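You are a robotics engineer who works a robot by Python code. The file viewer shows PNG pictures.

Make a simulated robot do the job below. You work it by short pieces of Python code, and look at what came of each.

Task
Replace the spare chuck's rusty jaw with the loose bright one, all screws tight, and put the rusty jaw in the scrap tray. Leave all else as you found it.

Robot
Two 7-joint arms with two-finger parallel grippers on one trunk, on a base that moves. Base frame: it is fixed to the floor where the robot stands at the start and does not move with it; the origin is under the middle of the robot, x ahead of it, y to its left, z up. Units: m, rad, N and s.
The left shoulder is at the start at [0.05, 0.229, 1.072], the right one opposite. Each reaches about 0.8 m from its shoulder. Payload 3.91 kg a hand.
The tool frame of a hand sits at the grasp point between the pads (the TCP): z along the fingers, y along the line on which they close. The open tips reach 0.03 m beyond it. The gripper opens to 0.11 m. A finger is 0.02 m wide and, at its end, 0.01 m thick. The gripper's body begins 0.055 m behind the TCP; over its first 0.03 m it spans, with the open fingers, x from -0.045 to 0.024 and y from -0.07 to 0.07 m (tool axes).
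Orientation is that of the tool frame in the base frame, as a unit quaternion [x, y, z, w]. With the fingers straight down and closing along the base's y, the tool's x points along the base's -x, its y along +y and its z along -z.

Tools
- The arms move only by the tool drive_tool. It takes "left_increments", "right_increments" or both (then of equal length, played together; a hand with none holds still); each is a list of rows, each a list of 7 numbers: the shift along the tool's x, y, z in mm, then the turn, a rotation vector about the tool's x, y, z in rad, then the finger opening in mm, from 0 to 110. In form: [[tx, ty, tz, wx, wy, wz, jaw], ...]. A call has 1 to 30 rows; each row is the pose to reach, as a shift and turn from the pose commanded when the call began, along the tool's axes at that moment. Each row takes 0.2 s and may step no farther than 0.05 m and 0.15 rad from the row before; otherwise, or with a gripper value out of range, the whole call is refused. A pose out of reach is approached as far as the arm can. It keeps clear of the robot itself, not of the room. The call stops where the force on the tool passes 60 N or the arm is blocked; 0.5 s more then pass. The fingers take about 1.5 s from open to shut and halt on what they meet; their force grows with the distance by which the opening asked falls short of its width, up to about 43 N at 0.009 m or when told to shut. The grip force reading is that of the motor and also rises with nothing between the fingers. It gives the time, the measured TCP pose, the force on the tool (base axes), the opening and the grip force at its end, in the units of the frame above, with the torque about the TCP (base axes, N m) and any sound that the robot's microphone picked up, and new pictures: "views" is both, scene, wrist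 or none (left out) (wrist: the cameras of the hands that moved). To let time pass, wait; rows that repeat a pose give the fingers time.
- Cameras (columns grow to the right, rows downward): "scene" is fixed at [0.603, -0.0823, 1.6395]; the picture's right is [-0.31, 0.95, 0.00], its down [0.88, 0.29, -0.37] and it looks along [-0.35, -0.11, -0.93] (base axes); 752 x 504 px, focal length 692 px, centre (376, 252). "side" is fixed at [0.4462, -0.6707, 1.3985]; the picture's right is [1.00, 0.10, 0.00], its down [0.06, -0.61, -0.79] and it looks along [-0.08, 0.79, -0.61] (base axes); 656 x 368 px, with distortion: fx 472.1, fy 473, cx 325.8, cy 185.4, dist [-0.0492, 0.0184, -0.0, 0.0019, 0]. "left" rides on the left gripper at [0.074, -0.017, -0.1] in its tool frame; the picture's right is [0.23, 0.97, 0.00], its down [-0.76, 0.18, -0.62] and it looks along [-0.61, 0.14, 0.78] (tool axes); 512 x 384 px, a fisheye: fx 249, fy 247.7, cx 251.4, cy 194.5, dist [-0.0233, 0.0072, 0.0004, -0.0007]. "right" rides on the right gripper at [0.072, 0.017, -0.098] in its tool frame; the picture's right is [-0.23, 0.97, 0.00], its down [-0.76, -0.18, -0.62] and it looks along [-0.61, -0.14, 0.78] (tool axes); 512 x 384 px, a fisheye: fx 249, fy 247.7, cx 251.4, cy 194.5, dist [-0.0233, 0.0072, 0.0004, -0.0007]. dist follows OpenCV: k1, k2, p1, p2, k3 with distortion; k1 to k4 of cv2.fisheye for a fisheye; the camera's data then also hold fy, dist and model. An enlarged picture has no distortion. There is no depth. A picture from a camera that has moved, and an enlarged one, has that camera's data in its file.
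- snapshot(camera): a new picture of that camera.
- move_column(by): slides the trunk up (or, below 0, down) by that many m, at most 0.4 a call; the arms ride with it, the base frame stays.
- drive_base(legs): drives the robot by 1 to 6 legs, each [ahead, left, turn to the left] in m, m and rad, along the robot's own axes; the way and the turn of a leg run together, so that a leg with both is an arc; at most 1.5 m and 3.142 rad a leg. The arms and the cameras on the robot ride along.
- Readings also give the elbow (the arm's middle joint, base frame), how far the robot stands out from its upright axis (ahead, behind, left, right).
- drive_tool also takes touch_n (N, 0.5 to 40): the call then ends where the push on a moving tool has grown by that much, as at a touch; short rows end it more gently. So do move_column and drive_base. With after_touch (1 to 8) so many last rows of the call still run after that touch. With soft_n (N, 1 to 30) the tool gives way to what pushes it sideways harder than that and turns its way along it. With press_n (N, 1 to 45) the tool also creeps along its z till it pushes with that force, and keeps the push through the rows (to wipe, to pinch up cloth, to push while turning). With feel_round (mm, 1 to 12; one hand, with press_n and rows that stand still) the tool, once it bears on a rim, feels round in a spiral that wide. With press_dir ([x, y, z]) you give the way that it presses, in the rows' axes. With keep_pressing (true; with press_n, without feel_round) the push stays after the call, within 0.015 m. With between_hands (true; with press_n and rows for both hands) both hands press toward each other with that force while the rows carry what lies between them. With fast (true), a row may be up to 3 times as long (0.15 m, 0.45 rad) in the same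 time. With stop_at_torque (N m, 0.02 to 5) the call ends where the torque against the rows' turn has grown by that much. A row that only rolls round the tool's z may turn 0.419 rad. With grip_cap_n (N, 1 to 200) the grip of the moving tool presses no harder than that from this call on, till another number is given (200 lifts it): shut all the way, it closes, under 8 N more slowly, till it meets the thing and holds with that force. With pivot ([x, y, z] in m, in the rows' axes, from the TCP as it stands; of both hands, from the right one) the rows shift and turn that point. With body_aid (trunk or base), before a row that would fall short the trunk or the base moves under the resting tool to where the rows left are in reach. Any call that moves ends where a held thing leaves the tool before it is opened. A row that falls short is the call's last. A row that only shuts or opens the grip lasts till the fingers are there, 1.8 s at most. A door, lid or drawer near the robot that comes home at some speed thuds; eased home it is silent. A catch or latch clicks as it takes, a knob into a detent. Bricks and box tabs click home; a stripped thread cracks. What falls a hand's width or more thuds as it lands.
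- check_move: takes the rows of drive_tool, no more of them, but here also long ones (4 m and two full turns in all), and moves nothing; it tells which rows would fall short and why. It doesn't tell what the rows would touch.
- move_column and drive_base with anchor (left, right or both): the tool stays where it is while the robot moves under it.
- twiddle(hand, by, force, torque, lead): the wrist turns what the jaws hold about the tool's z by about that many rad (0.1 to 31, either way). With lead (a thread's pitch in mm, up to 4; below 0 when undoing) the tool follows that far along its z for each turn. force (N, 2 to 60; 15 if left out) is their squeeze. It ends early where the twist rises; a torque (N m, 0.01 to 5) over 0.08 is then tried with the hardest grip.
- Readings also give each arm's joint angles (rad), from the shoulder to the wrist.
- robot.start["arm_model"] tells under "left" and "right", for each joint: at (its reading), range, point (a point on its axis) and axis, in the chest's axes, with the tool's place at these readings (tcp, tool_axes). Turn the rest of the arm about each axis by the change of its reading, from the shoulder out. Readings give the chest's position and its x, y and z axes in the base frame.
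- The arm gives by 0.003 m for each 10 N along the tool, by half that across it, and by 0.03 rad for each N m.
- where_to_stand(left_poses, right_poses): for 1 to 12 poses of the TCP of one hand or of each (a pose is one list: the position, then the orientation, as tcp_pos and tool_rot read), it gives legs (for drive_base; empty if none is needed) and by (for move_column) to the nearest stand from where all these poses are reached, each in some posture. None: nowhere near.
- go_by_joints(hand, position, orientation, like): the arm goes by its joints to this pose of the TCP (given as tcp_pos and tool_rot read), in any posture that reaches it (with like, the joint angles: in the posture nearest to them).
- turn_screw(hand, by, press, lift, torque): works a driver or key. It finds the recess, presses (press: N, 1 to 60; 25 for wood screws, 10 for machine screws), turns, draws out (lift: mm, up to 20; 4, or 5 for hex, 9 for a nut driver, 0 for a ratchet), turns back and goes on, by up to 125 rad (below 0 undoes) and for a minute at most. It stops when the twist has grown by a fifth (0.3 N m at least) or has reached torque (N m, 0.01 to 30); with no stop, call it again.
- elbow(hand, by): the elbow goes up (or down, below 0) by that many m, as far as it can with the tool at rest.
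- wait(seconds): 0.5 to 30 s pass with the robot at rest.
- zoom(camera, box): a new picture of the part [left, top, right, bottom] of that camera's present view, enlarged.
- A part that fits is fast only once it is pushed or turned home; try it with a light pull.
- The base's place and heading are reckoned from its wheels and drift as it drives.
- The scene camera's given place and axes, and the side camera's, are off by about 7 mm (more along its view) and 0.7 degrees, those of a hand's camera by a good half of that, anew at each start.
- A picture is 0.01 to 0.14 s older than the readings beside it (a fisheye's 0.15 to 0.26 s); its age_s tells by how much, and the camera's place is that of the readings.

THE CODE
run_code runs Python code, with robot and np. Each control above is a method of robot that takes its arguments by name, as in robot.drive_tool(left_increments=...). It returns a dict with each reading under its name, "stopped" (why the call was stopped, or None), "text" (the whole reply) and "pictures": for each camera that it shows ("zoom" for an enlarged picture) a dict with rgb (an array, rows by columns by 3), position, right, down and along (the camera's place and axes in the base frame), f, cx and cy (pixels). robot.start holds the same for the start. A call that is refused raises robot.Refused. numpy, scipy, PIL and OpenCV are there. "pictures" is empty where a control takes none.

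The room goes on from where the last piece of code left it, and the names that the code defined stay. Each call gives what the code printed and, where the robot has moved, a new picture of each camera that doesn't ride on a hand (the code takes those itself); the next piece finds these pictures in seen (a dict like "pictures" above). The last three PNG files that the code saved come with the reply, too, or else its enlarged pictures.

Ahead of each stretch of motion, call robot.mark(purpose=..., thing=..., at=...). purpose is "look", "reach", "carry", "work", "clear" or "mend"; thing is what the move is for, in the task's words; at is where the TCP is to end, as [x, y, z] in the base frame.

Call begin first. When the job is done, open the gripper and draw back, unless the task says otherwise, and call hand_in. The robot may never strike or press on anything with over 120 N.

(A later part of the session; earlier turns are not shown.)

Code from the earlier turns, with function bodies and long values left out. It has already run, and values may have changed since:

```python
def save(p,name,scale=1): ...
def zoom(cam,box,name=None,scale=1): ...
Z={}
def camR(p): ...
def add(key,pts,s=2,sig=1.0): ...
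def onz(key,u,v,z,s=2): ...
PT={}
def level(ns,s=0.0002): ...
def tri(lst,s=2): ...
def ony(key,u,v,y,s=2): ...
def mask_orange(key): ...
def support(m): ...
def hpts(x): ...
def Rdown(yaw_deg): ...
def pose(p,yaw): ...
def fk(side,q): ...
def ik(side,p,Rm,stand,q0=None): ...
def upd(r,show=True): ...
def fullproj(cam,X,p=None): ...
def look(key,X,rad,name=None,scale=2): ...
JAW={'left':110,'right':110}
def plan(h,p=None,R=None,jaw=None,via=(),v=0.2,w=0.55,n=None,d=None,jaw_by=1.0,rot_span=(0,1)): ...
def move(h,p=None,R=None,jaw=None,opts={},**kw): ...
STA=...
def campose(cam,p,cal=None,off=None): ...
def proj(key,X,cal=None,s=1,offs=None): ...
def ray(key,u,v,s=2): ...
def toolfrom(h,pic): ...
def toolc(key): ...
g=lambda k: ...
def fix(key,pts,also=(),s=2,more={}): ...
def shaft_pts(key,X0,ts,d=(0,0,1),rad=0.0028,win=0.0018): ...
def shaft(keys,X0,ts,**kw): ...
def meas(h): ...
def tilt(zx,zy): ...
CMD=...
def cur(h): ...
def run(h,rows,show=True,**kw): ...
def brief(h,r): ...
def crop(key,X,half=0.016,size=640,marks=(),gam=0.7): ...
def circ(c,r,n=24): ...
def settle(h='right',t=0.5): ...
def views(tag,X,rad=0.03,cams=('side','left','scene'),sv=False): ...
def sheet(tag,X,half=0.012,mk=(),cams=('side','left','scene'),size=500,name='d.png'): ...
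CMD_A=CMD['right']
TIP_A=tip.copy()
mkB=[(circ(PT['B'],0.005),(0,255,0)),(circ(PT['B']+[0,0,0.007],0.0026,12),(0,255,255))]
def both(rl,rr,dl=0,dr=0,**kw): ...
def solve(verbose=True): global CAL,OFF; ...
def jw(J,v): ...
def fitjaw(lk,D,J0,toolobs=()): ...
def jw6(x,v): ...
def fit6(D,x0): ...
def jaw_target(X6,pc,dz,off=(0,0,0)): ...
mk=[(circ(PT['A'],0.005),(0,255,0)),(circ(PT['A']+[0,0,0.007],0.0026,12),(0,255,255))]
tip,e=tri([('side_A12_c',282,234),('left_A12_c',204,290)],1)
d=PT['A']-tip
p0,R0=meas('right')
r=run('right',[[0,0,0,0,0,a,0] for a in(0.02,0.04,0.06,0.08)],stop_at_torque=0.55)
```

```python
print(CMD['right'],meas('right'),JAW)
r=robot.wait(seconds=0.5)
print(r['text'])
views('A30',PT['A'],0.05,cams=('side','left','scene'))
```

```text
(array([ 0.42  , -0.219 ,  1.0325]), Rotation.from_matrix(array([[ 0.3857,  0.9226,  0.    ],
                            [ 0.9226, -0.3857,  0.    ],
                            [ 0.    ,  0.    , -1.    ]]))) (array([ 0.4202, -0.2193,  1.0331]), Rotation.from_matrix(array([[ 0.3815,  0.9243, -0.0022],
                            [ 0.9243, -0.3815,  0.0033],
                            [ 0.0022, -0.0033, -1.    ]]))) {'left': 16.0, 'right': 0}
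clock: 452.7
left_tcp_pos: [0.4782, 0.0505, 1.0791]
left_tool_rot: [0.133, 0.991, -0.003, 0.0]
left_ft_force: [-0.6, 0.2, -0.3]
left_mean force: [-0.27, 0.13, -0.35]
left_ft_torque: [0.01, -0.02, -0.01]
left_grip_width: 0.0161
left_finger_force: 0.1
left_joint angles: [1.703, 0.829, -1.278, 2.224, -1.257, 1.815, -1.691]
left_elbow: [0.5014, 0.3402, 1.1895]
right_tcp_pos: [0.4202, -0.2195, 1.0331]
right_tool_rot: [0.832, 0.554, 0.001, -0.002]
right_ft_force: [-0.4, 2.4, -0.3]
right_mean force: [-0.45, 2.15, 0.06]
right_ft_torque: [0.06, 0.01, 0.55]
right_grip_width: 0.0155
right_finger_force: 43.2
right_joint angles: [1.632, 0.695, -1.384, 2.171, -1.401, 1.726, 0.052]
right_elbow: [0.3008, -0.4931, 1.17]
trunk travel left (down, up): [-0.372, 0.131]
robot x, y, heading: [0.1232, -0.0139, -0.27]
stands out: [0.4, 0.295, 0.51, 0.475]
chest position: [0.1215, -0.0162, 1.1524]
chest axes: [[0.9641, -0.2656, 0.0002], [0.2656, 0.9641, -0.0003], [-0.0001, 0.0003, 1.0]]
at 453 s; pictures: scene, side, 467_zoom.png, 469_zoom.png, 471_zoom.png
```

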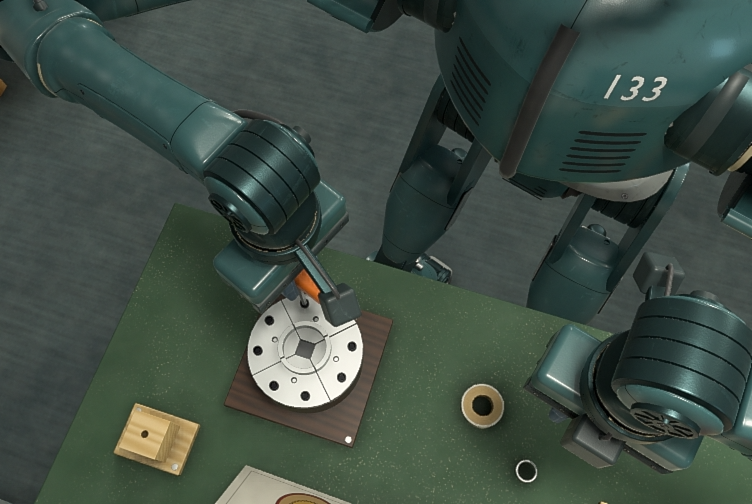

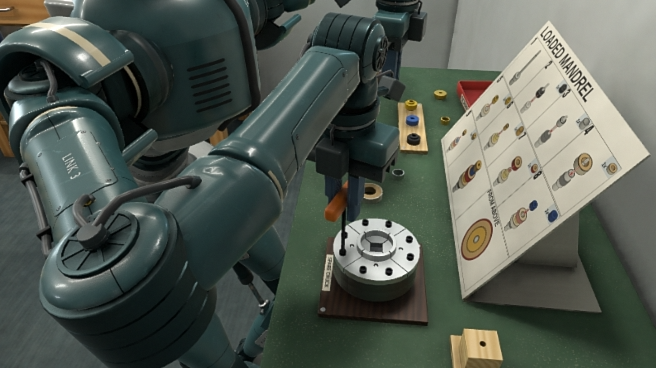

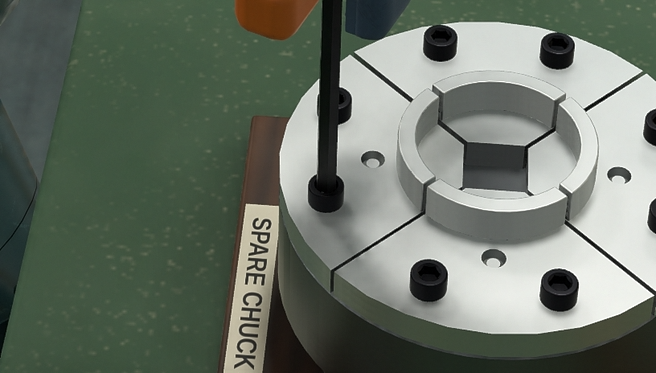

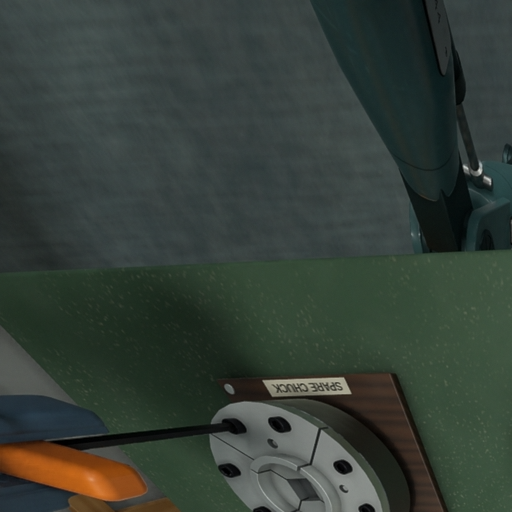

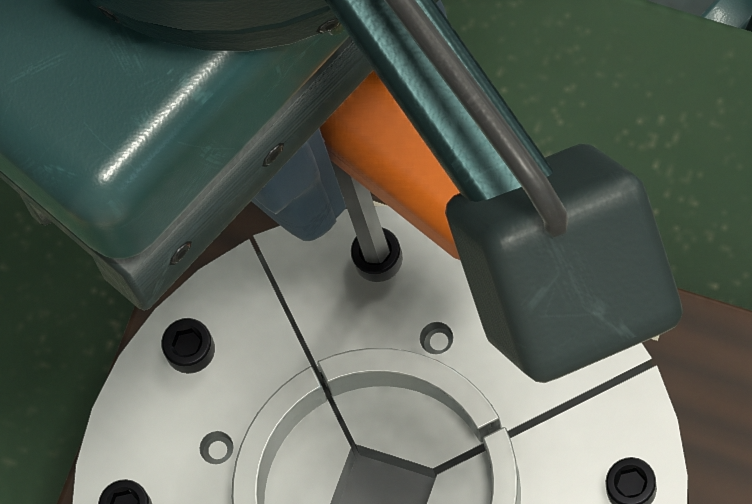

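```python
p0=robot.snapshot(camera='right')['pictures']['right']
robot.mark(purpose='work',thing='screw of the bright jaw',at=[0.4202,-0.2193,1.033])
r=run('right',[[0,0,0,0,0,0.04*(i+1),0] for i in range(8)],stop_at_torque=0.4)
r=settle('right')
p1=robot.snapshot(camera='right')['pictures']['right']
from PIL import Image
Image.fromarray(np.hstack([p0['rgb'],p1['rgb']])).resize((2048,768)).save('a.png')
look('scene_A31',PT['A'],0.05,'b.png',1)
look('side_A31',PT['A'],0.05,'c.png',1)
```

```text
right t 456.1 pos [ 0.4202 -0.2191  1.0334] yaw 49.6 z [-0.0036 -0.0017 -1.    ] F [1.0, 2.3, 6.0] T [-0.1, 0.01, 0.84] w 0.0154 gf 42.9 q [1.642, 0.693, -1.396, 2.171, -1.396, 1.721, 0.361] elbow [0.3018, -0.4935, 1.1744] stopped None
  >> right joints allow a turn about the tool's z of: [2.618, -3.316]
  cmd [ 0.42   -0.219   1.0325]
right t 456.8 pos [ 0.4201 -0.2192  1.0334] yaw 49.3 z [-0.001  -0.0027 -1.    ] F [0.5, 3.5, 6.1] T [-0.1, 0.02, 0.7] w 0.0154 gf 42.9 q [1.642, 0.693, -1.396, 2.171, -1.396, 1.721, 0.37] elbow [0.3018, -0.4935, 1.1744] stopped None
at 457 s; pictures: scene, side, b.png, c.png
```

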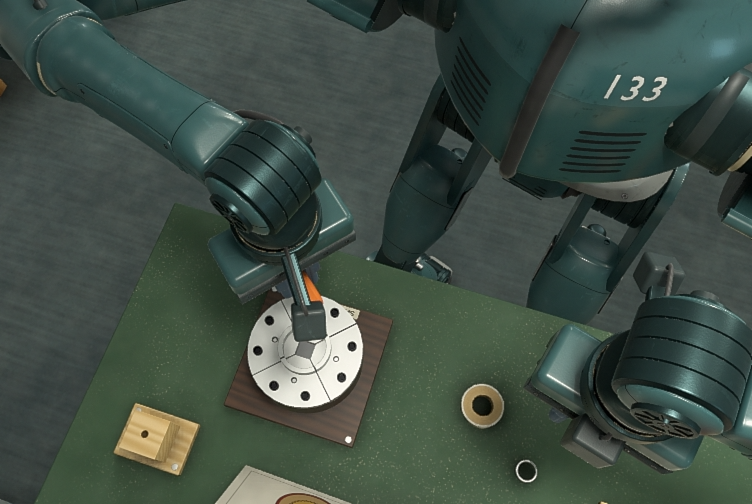

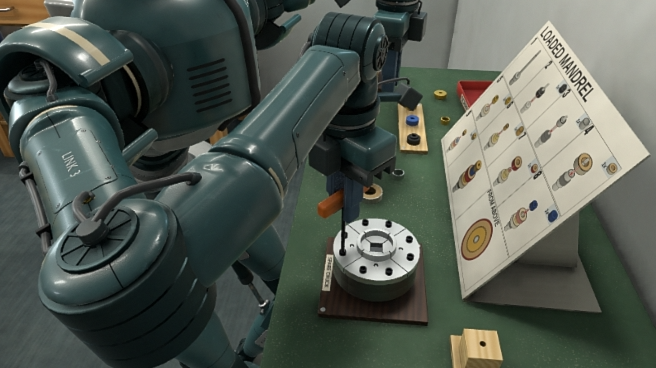

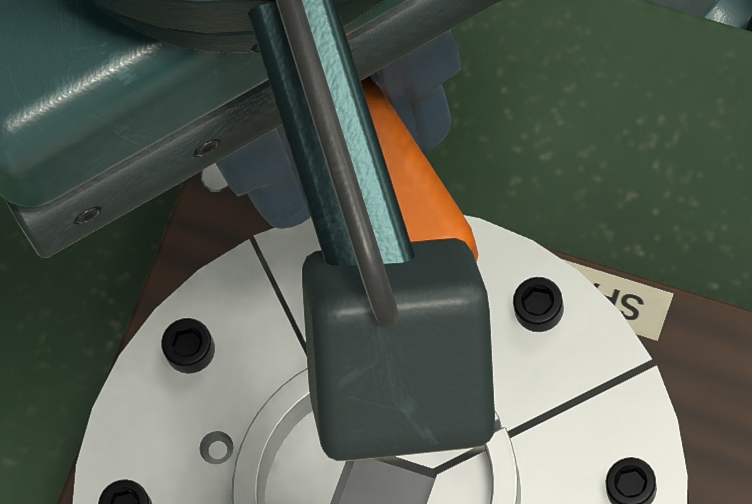

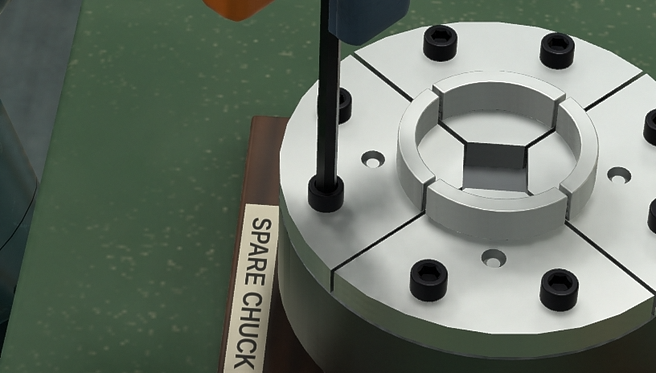

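```python
Image.fromarray(np.hstack([p0['rgb'],p1['rgb']])).resize((1536,576)).save('a.png')
Image.fromarray(np.abs(p0['rgb'].astype(int)-p1['rgb'].astype(int)).clip(0,255).astype('uint8')).resize((1024,768)).save('b.png')
look('side_A32',np.array(PT['A'])+[0,0,0.003],0.012,'c.png',1)
```

```text
at 457 s; pictures: a.png, b.png, c.png
```

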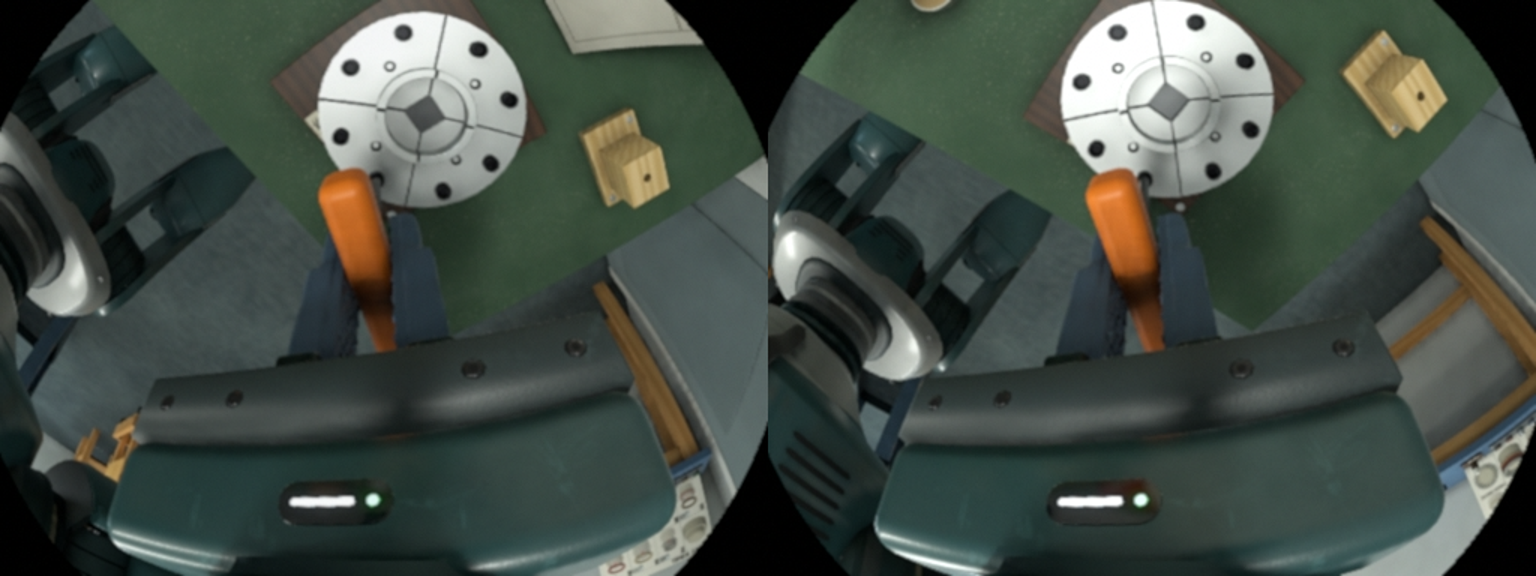

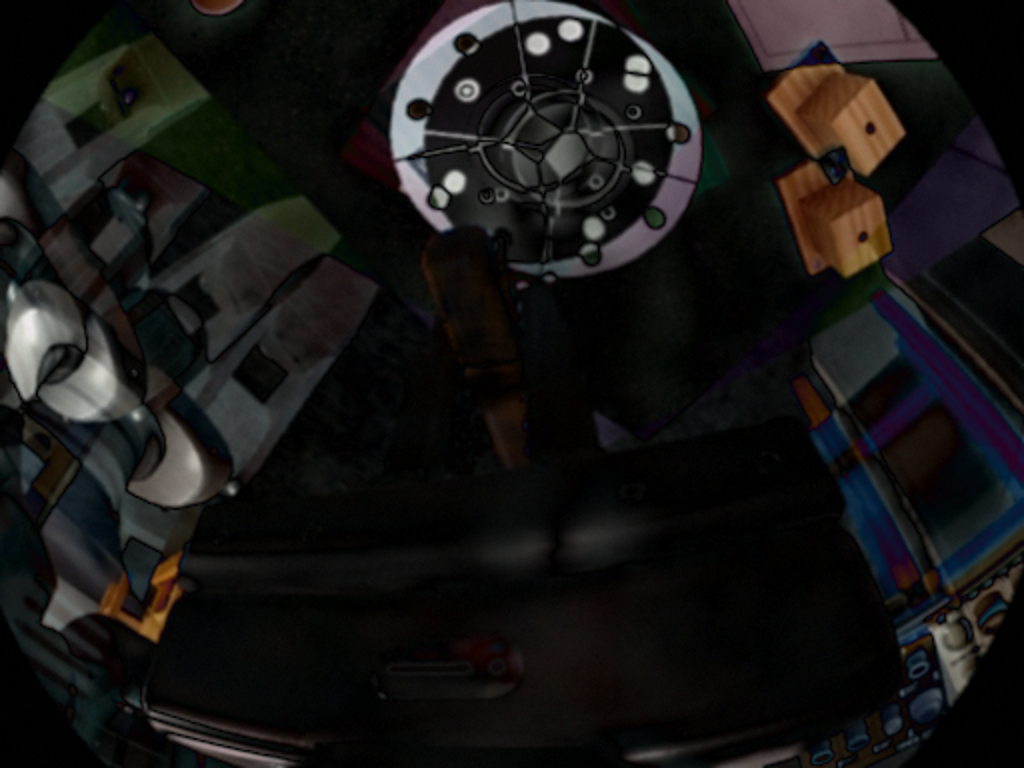

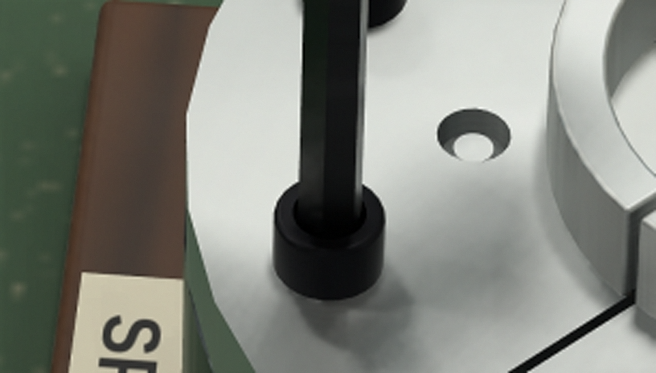

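```python
look('side_A33',PT['A'],0.035)
import cv2
def crop(key,X,half=0.009,size=500):
    p=Z[key]; uv=np.array(proj(p,np.array(X))).ravel()
    d=np.dot(np.array(X)-np.array(p['position']),p['along']); s=size/(2*half/d*p['f'])
    M=np.array([[s,0,size/2-s*uv[0]],[0,s,size/2-s*uv[1]]])
    return cv2.warpAffine(p['rgb'],M,(size,size),flags=cv2.INTER_CUBIC)
X=np.array(PT['A'])-[0,0,0.002]
try:
    ims=[crop(k,X) for k in('side_A1','side_A12','side_A33')]
    for k in('side_A1','side_A12','side_A33'): print(k,Z[k]['cx'],Z[k]['cy'],Z[k]['f'],Z[k]['position'])
    g=lambda im:(255*(im/255.)**0.5).astype('uint8')
    Image.fromarray(np.hstack([g(i) for i in ims])).save('a.png')
except Exception as e: print(repr(e))
```

```text
TypeError("unhashable type: 'dict'")
at 457 s; pictures: 485_zoom.png
```

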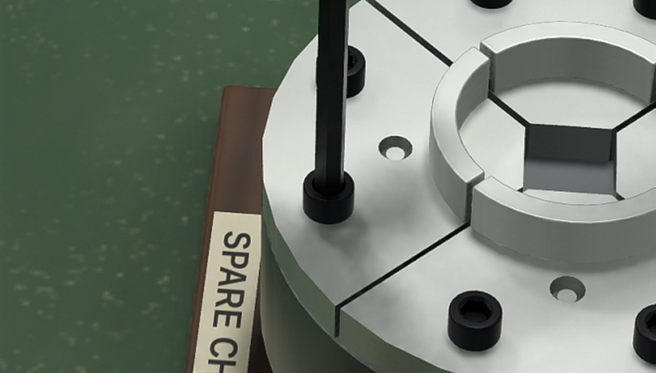

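```python
def crp(key,X,half=0.008,size=500):
    p=Z[key]; uv=np.array(proj(key,np.array(X))).ravel()
    d=np.dot(np.array(X)-np.array(p['position']),p['along']); s=size/(2*half/d*p['f'])
    M=np.array([[s,0,size/2-s*uv[0]],[0,s,size/2-s*uv[1]]])
    return cv2.warpAffine(p['rgb'],M,(size,size),flags=cv2.INTER_CUBIC)
X=np.array(PT['A'])-[0,0,0.002]
ks=('side_A1','side_A12','side_A33')
ims=[crp(k,X) for k in ks]
for k in ks: print(k,Z[k]['cx'],Z[k]['cy'],Z[k]['f'],Z[k]['along'])
g=lambda im:(255*(im/255.)**0.5).astype('uint8')
Image.fromarray(np.hstack([g(i) for i in ims])).save('a.png')
for im in ims:
    pr=im[:,220:280].astype(float).mean((1,2))
    lo=pr[340:360].mean(); gr=np.gradient(pr); i=340+np.argmax(gr[340:450]); w=np.clip(gr[i-15:i+16],0,None)
    print(i,(w*np.arange(i-15,i+16)).sum()/w.sum())
```

```text
side_A1 161.6 -225.8 3380.5 [-0.0778  0.7868 -0.6122]
side_A12 161.6 -225.8 3380.5 [-0.0778  0.7868 -0.6122]
side_A33 208.4 -283.9 3385.9 [-0.0778  0.7868 -0.6122]
433 432.85812839348455
433 432.7563691650229
435 435.111297703514
at 457 s; pictures: a.png
```

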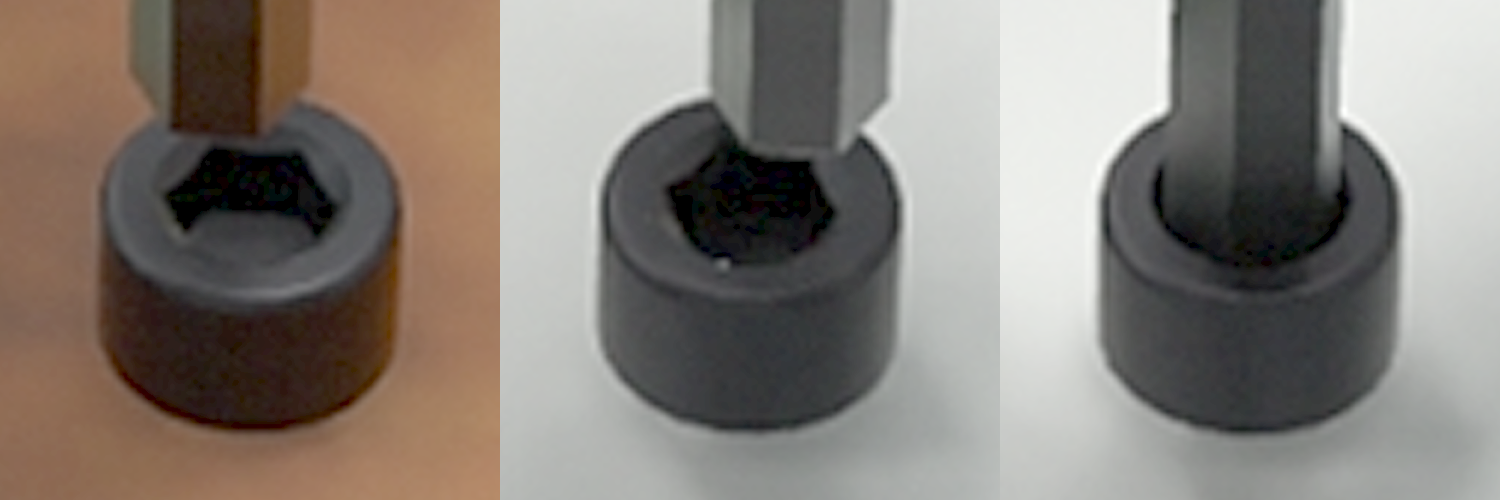

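```python
import linecache
fn=run.__code__.co_filename; print(fn, crp.__code__.co_filename)
import re
pat=re.sub(r'\d+',r'\\d+',re.escape(fn))
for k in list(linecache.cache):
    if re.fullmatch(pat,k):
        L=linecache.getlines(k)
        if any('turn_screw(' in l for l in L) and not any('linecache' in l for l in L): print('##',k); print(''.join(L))
```

```text
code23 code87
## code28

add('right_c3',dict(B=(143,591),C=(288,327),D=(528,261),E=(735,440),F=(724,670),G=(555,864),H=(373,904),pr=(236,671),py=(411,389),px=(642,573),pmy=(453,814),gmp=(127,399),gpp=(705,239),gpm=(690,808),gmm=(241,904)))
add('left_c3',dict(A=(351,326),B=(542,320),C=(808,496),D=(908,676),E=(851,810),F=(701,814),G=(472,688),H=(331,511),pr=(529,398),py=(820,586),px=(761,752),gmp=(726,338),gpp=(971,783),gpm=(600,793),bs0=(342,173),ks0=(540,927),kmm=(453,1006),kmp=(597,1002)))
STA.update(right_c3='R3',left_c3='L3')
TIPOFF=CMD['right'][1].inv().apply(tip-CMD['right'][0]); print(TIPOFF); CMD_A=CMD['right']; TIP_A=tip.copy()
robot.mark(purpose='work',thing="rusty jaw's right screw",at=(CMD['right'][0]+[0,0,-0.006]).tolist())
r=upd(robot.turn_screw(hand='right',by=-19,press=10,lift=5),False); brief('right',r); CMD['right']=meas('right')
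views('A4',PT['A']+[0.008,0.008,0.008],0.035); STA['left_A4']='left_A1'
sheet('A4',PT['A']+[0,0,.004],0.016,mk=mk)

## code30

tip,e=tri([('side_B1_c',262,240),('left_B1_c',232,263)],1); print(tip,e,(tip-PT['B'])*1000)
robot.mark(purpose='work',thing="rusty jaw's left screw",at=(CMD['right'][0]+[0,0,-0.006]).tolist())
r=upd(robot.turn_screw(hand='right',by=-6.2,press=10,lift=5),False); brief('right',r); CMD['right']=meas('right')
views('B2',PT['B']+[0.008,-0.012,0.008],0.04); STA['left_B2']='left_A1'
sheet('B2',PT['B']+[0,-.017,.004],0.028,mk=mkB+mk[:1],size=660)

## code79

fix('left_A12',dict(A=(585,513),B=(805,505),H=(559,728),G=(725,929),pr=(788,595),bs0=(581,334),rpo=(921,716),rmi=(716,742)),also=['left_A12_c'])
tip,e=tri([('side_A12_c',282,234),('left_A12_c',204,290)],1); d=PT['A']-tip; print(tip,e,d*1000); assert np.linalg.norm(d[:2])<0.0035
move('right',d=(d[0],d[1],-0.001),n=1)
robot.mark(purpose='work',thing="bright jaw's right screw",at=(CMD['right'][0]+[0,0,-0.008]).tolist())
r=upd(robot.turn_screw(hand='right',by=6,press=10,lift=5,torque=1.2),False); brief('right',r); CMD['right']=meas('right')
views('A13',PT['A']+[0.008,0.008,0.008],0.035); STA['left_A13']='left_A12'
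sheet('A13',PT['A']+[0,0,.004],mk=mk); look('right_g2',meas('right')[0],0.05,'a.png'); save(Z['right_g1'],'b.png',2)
at 457 s; pictures: none, as the robot has not moved
```

```python
for i in range(3): look('side_A4%d'%i,PT['A']+[0.008,0.008,0.008],0.035)
from scipy.ndimage import map_coordinates
def edge_pts(key,X,angs,lin=True):
    im=Z[key]['rgb'].astype(float)[:,:,0]/255
    if lin: im=im**2.2
    c=np.array(proj(key,np.array(X))).ravel(); out=[]
    for a in angs:
        dv=np.array([np.cos(a),-np.sin(a)]); t=np.arange(12,36,0.1)
        v=map_coordinates(im,[c[1]+dv[1]*t,c[0]+dv[0]*t],order=3)
        gi=np.argmax(np.gradient(v)); lo=v[max(0,gi-40):gi-25].mean(); hi=v[gi+25:gi+40].mean()
        seg=(v[gi-25:gi+26]-lo)/(hi-lo); out.append(t[gi]+2.55-seg.sum()*0.1)
    return np.array(out)
angs=np.radians(np.r_[np.arange(-20,42,2),np.arange(140,202,2)])
ref=np.mean([edge_pts('side_A4%d'%i,PT['A'],angs) for i in range(3)],0)
P=np.column_stack([ref*np.cos(angs),-ref*np.sin(angs)]); n2=len(angs)//2
from scipy.signal import savgol_filter
T=np.vstack([savgol_filter(P[:n2],11,2,deriv=1,axis=0),savgol_filter(P[n2:],11,2,deriv=1,axis=0)]); N=np.column_stack([-T[:,1],T[:,0]]); N/=np.linalg.norm(N,axis=1)[:,None]
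D=np.column_stack([np.cos(angs),-np.sin(angs)]); N*=np.sign((N*D).sum(1))[:,None]
from scipy.optimize import least_squares
for k in('side_A1','side_A2','side_A3','side_A12','side_A13','side_A14','side_A15','side_A40','side_A41','side_A42'):
    e=np.nan_to_num((edge_pts(k,PT['A'],angs)-ref)*(N*D).sum(1),nan=5)
    s=least_squares(lambda x:N@x[:2]+x[2]-e,[0,0,0],loss='cauchy',f_scale=0.15)
    print(k,Z[k]['cx'],Z[k]['cy'],'du,dv,dil',s.x.round(3),'higher by mm',round(-s.x[1]/3.75,3),'res',np.median(abs(s.fun)).round(3))
Image.fromarray(np.hstack([g(crp(k,X)) for k in('side_A1','side_A12','side_A40')])).save('a.png')
```

```text
side_A1 161.6 -225.8 du,dv,dil [ 0.071 -0.139  0.28 ] higher by mm 0.037 res 0.095
side_A2 161.6 -225.8 du,dv,dil [ 0.073 -0.087  0.341] higher by mm 0.023 res 0.096
side_A3 161.6 -225.8 du,dv,dil [ 0.105 -0.12   0.298] higher by mm 0.032 res 0.096
side_A12 161.6 -225.8 du,dv,dil [-0.    -0.089 -0.018] higher by mm 0.024 res 0.074
side_A13 161.6 -225.8 du,dv,dil [ 0.037 -0.094 -0.057] higher by mm 0.025 res 0.063
side_A14 161.6 -225.8 du,dv,dil [-0.035  0.002  0.038] higher by mm -0.0 res 0.054
side_A15 161.6 -225.8 du,dv,dil [-0.024 -0.044 -0.038] higher by mm 0.012 res 0.069
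side_A40 161.6 -225.8 du,dv,dil [ 0.009 -0.009 -0.007] higher by mm 0.002 res 0.009
side_A41 161.6 -225.8 du,dv,dil [-0.004  0.008  0.003] higher by mm -0.002 res 0.011
side_A42 161.6 -225.8 du,dv,dil [-0.005  0.001  0.004] higher by mm -0.0 res 0.01
at 457 s; pictures: a.png
```

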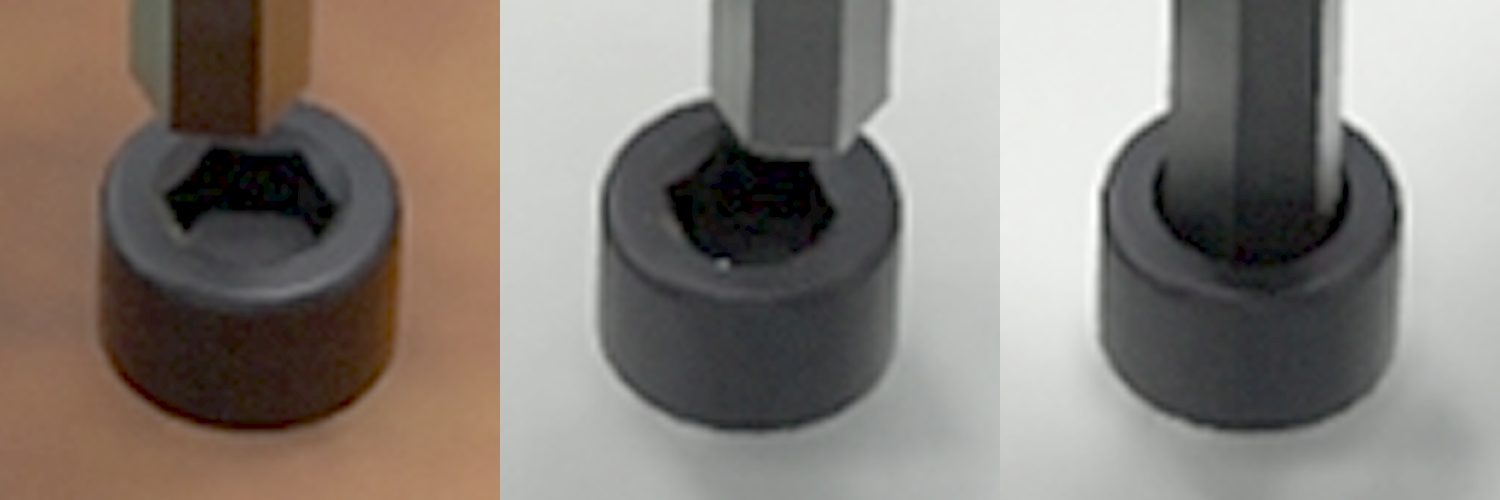

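```python
print(CMD_A[0],TIP_A)
tgt=np.array([0.4203,-0.1858,1.0425])
robot.mark(purpose='reach',thing="bright jaw's left screw",at=tgt.tolist())
p0_,R0_=CMD['right']
tot=-np.radians(150-49.0)
rows=[[0,0,0,0,0,-0.07,0],[0,0,-2,0,0,-0.11,0],[0,0,-7,0,0,-0.11,0],[0,0,-12,0,0,-0.11,0]]
n=10; k=np.arange(n)+.5; sp=np.minimum(1,np.minimum(k,n-k)/3); u=np.cumsum(sp)/sp.sum()
for ui in u:
    p=p0_+(tgt-p0_)*ui; p[2]=p0_[2]+0.012+(tgt[2]-p0_[2]-0.012)*ui+0.004*np.sin(np.pi*ui)
    rows.append(list(R0_.inv().apply(p-p0_)*1000)+[0,0,-0.11+(tot+0.11)*ui,0])
r=run('right',rows)
settle('right')
views('B12',PT['B']+[0.008,-0.008,0.008],0.035); STA['left_B12']='left_A12'
sheet('B12',PT['B']+[0,0,.004],0.012,mk=mkB)
save(Z['left_B12'],'a.png',2)
```

```text
[ 0.4197 -0.2212  1.0407] [ 0.4197 -0.2216  0.9408]
Traceback (most recent call last):
  File "code90", line 11, in <module>
    r=run('right',rows)
  File "code23", line 7, in run
    r=robot.drive_tool(**{h+'_increments':rows},**kw); JAW[h]=rows[-1][6]; upd(r,False)
Refused: row 7 steps farther than a row can; nothing moved
at 457 s; pictures: scene, side
```

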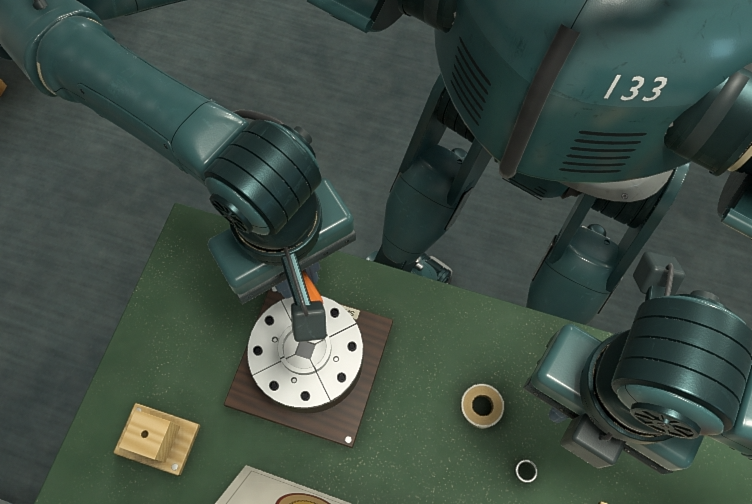

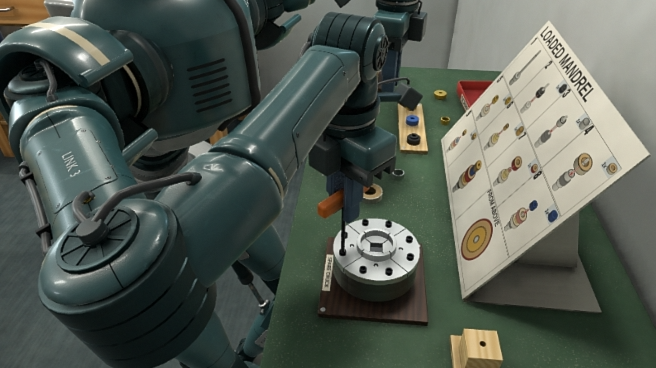

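```python
tgt=np.array([0.4203,-0.1858,1.0415])
robot.mark(purpose='reach',thing="bright jaw's left screw",at=tgt.tolist())
b=-0.07
rows=[[0,0,0,0,0,-0.05,0],[0,0,-2,0,0,b,0],[0,0,-7,0,0,b,0],[0,0,-12,0,0,b,0]]
n=15; k=np.arange(n)+.5; sp=np.minimum(1,np.minimum(k,n-k)/3); u=np.cumsum(sp)/sp.sum()
for ui in u:
    p=p0_+(tgt-p0_)*ui; p[2]=p0_[2]+0.012+(tgt[2]-p0_[2]-0.012)*ui+0.004*np.sin(np.pi*ui)
    rows.append(list(R0_.inv().apply(p-p0_)*1000)+[0,0,b+(tot-b)*ui,0])
r=run('right',rows)
settle('right')
views('B12',PT['B']+[0.008,-0.008,0.008],0.035); STA['left_B12']='left_A12'
sheet('B12',PT['B']+[0,0,.004],0.012,mk=mkB)
save(Z['left_B12'],'a.png',2); save(Z['side_B12'],'b.png',2)
```

```text
right t 461.1 pos [ 0.4202 -0.1864  1.0403] yaw 150.1 z [ 0.003   0.0033 -1.    ] F [0.4, -0.1, -0.2] T [0.0, 0.03, -0.01] w 0.0151 gf 42.9 q [1.62, 0.576, -1.349, 2.15, -1.4, 1.752, -1.293] elbow [0.3296, -0.4712, 1.1696] stopped None
  >> right joints allow a turn about the tool's z of: [4.363, -1.745]
  cmd [ 0.4203 -0.1858  1.0415]
right t 461.6 pos [ 0.42   -0.1863  1.0401] yaw 150.1 z [ 0.003   0.0033 -1.    ] F [-0.2, 0.0, -1.2] T [0.01, 0.02, -0.01] w 0.0151 gf 43.1 q [1.62, 0.574, -1.349, 2.152, -1.4, 1.752, -1.292] elbow [0.3296, -0.4712, 1.1696] stopped None
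Traceback (most recent call last):
  File "code91", line 12, in <module>
    sheet('B12',PT['B']+[0,0,.004],0.012,mk=mkB)
    ~~~~~^^^^^^^^^^^^^^^^^^^^^^^^^^^^^^^^^^^^^^^
  File "code26", line 8, in sheet
    Image.fromarray(np.hstack([crop(c+'_'+tag,X,half,size,mk) for c in cams])).save(name)
                               ~~~~^^^^^^^^^^^^^^^^^^^^^^^^^^
TypeError: crop() takes from 2 to 4 positional arguments but 5 were given
at 462 s; pictures: scene, side, 497_zoom.png, 499_zoom.png, 501_zoom.png
```

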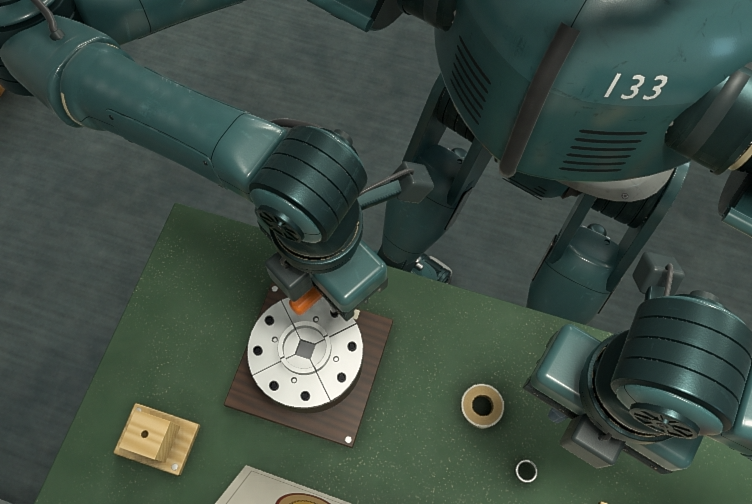

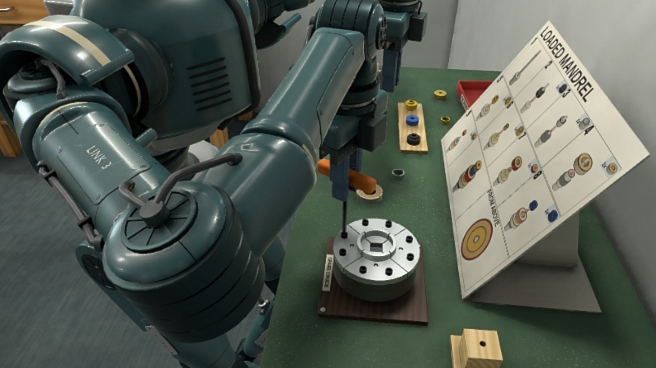

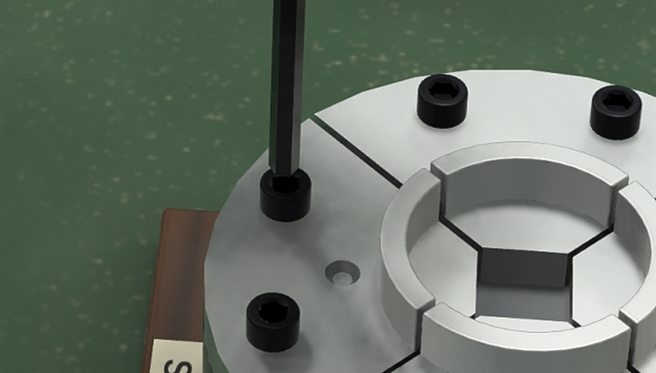

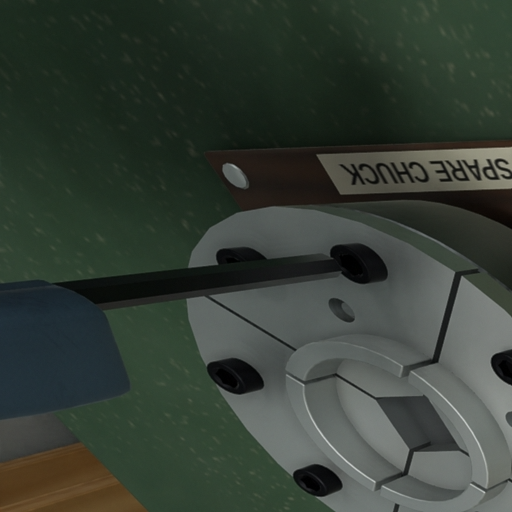

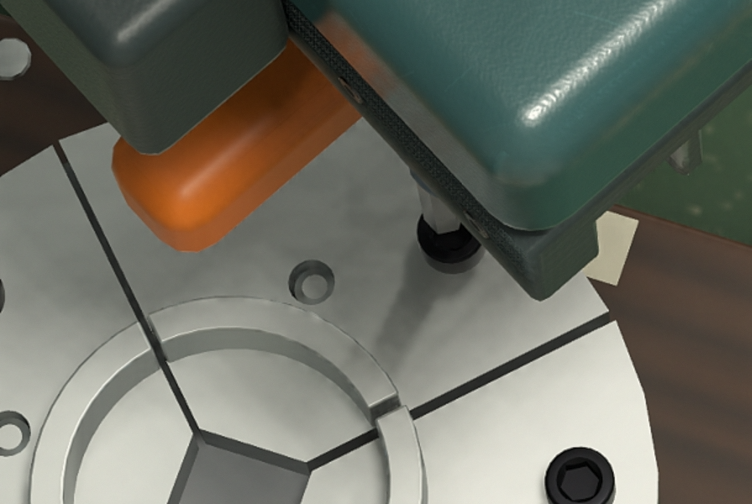

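```python
import ast
src=''.join(linecache.getlines('code26'))
for nd in ast.parse(src).body:
    if isinstance(nd,ast.FunctionDef) and nd.name=='crop':
        s_=ast.get_source_segment(src,nd); print(s_); exec(s_,globals())
sheet('B12',PT['B']+[0,0,.004],0.012,mk=mkB)
```

```text
Traceback (most recent call last):
  File "code92", line 6, in <module>
    sheet('B12',PT['B']+[0,0,.004],0.012,mk=mkB)
    ~~~~~^^^^^^^^^^^^^^^^^^^^^^^^^^^^^^^^^^^^^^^
  File "code26", line 8, in sheet
    Image.fromarray(np.hstack([crop(c+'_'+tag,X,half,size,mk) for c in cams])).save(name)
                               ~~~~^^^^^^^^^^^^^^^^^^^^^^^^^^
TypeError: crop() takes from 2 to 4 positional arguments but 5 were given
at 462 s; pictures: none, as the robot has not moved
```

```python
last=None
for i in range(1,82):
    src=''.join(linecache.getlines('code%d'%i))
    if 'def crop(' in src:
        for nd in ast.parse(src).body:
            if isinstance(nd,ast.FunctionDef) and nd.name=='crop': last=ast.get_source_segment(src,nd); print(i)
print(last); exec(last,globals())
sheet('B12',PT['B']+[0,0,.004],0.012,mk=mkB)
```

```text
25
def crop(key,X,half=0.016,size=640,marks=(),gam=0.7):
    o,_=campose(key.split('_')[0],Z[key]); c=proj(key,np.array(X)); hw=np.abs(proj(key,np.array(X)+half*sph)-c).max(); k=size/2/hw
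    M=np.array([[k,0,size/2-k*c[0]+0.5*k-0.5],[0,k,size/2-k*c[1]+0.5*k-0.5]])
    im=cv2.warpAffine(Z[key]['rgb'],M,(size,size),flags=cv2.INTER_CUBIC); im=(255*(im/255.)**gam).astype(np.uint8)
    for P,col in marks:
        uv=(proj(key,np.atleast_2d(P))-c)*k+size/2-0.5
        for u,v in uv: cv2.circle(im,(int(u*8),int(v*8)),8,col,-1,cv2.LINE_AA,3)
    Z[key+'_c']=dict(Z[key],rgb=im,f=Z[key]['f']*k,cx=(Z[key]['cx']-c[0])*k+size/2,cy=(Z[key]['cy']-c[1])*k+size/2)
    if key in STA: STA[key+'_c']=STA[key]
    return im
at 462 s; pictures: d.png
```

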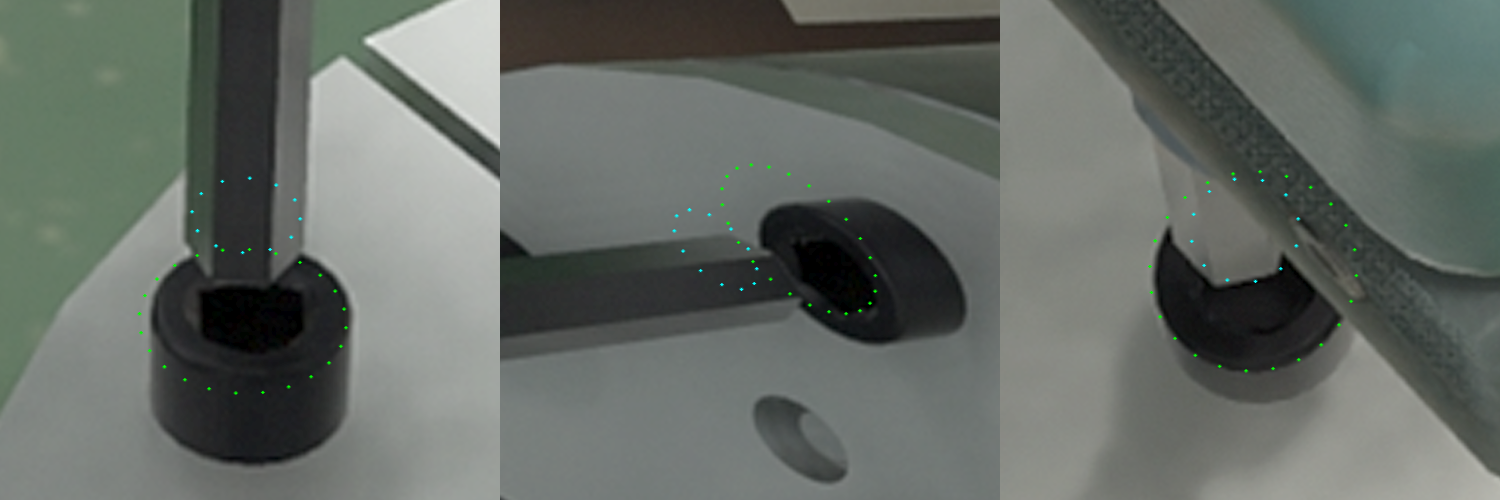

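```python
tip,e=tri([('side_B12_c',245,240),('left_B12_c',262,272)],1); hd,e2=tri([('side_B12_c',252,316),('left_B12_c',332,272)],1); d=hd-tip; print(d*1000,e,e2)
assert np.linalg.norm(d[:2])<0.0017 and 0.003<-d[2]<0.009
robot.mark(purpose='work',thing="bright jaw's left screw",at=(CMD['right'][0]+[0,0,-0.008]).tolist())
r=upd(robot.turn_screw(hand='right',by=6,press=10,lift=5,torque=1.2),False); brief('right',r); CMD['right']=meas('right'); rB=r
views('B13',PT['B']+[0.008,-0.008,0.008],0.035); STA['left_B13']='left_A12'
sheet('B13',PT['B']+[0,0,.004],0.012)
```

```text
[ 0.4835  0.2801 -5.2751] [0.85 0.85] [0.88 0.88]
right t 482.9 pos [ 0.4208 -0.1857  1.0319] yaw 57.5 z [ 0.0081 -0.0024 -1.    ] F [0.9, 0.5, 0.6] T [0.02, 0.0, 0.05] w 0.0151 gf 43.3 q [1.648, 0.578, -1.405, 2.161, -1.41, 1.707, 0.325] elbow [0.3307, -0.4686, 1.1806] stopped the grip bears no more twist
  >> turned: 0.995 | stopped: the grip bears no more twist
at 483 s; pictures: scene, side, d.png
```

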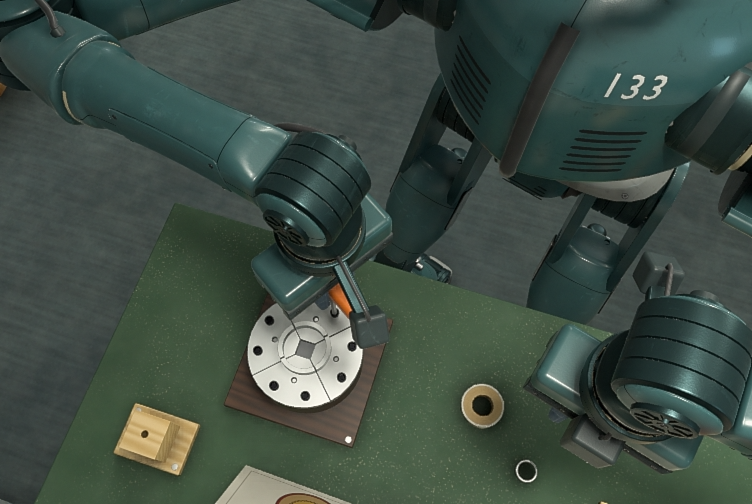

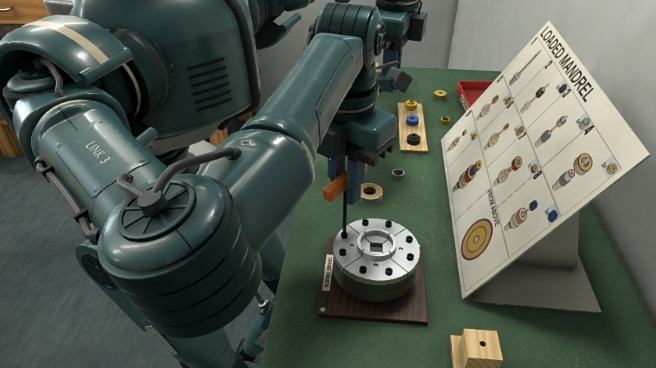

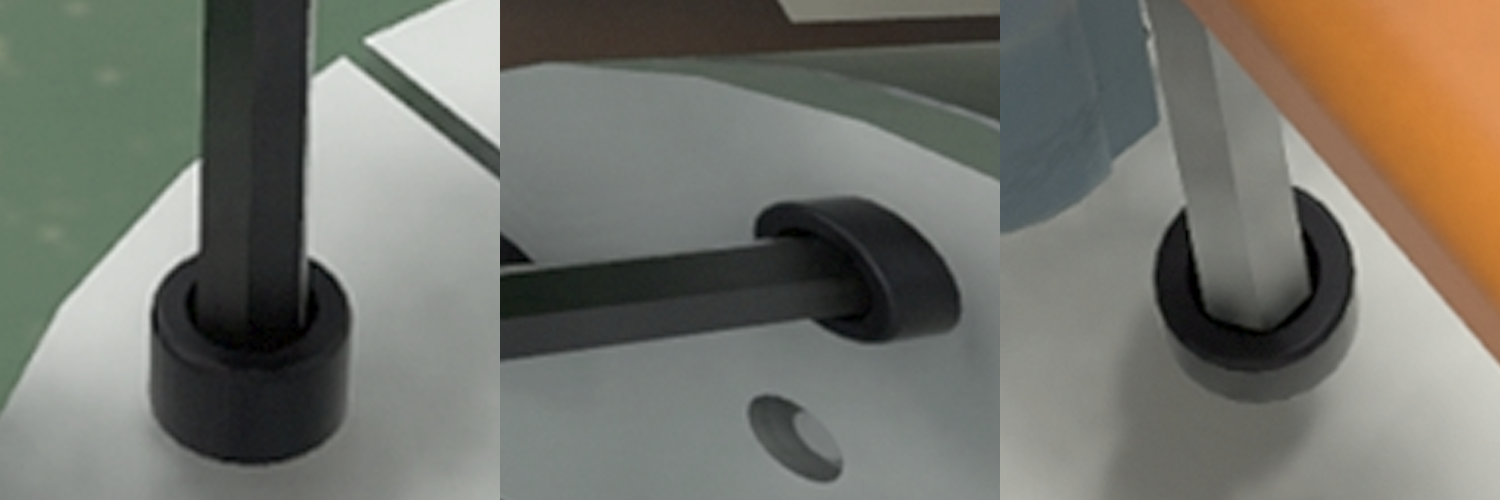

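```python
robot.mark(purpose='work',thing="bright jaw's left screw",at=CMD['right'][0].tolist())
r=run('right',[[0,0,0.6*min(1,(i+1)/3),0,0,0.04*(i+1),0] for i in range(15)],stop_at_torque=0.95)
views('B14',PT['B']+[0.008,-0.008,0.008],0.035); STA['left_B14']='left_A12'
sheet('B14',PT['B']+[0,0,.004],0.012)
```

```text
right t 486.5 pos [ 0.421  -0.1858  1.032 ] yaw 33.6 z [ 0.0044 -0.0008 -1.    ] F [-0.8, -0.1, 0.9] T [0.01, 0.05, 0.15] w 0.0151 gf 43.1 q [1.658, 0.581, -1.419, 2.157, -1.401, 1.696, 0.737] elbow [0.328, -0.4718, 1.1806] stopped stopped in row 13 (right hand): the torque grew by the amount asked; the commanded pose is now the measured one
  >> right joints allow a turn about the tool's z of: [2.269, -3.665] | stopped in row 13 (right hand): the torque grew by the amount asked; the commanded pose is now the measured one
  cmd [ 0.421  -0.1858  1.032 ]
at 487 s; pictures: scene, side, d.png
```

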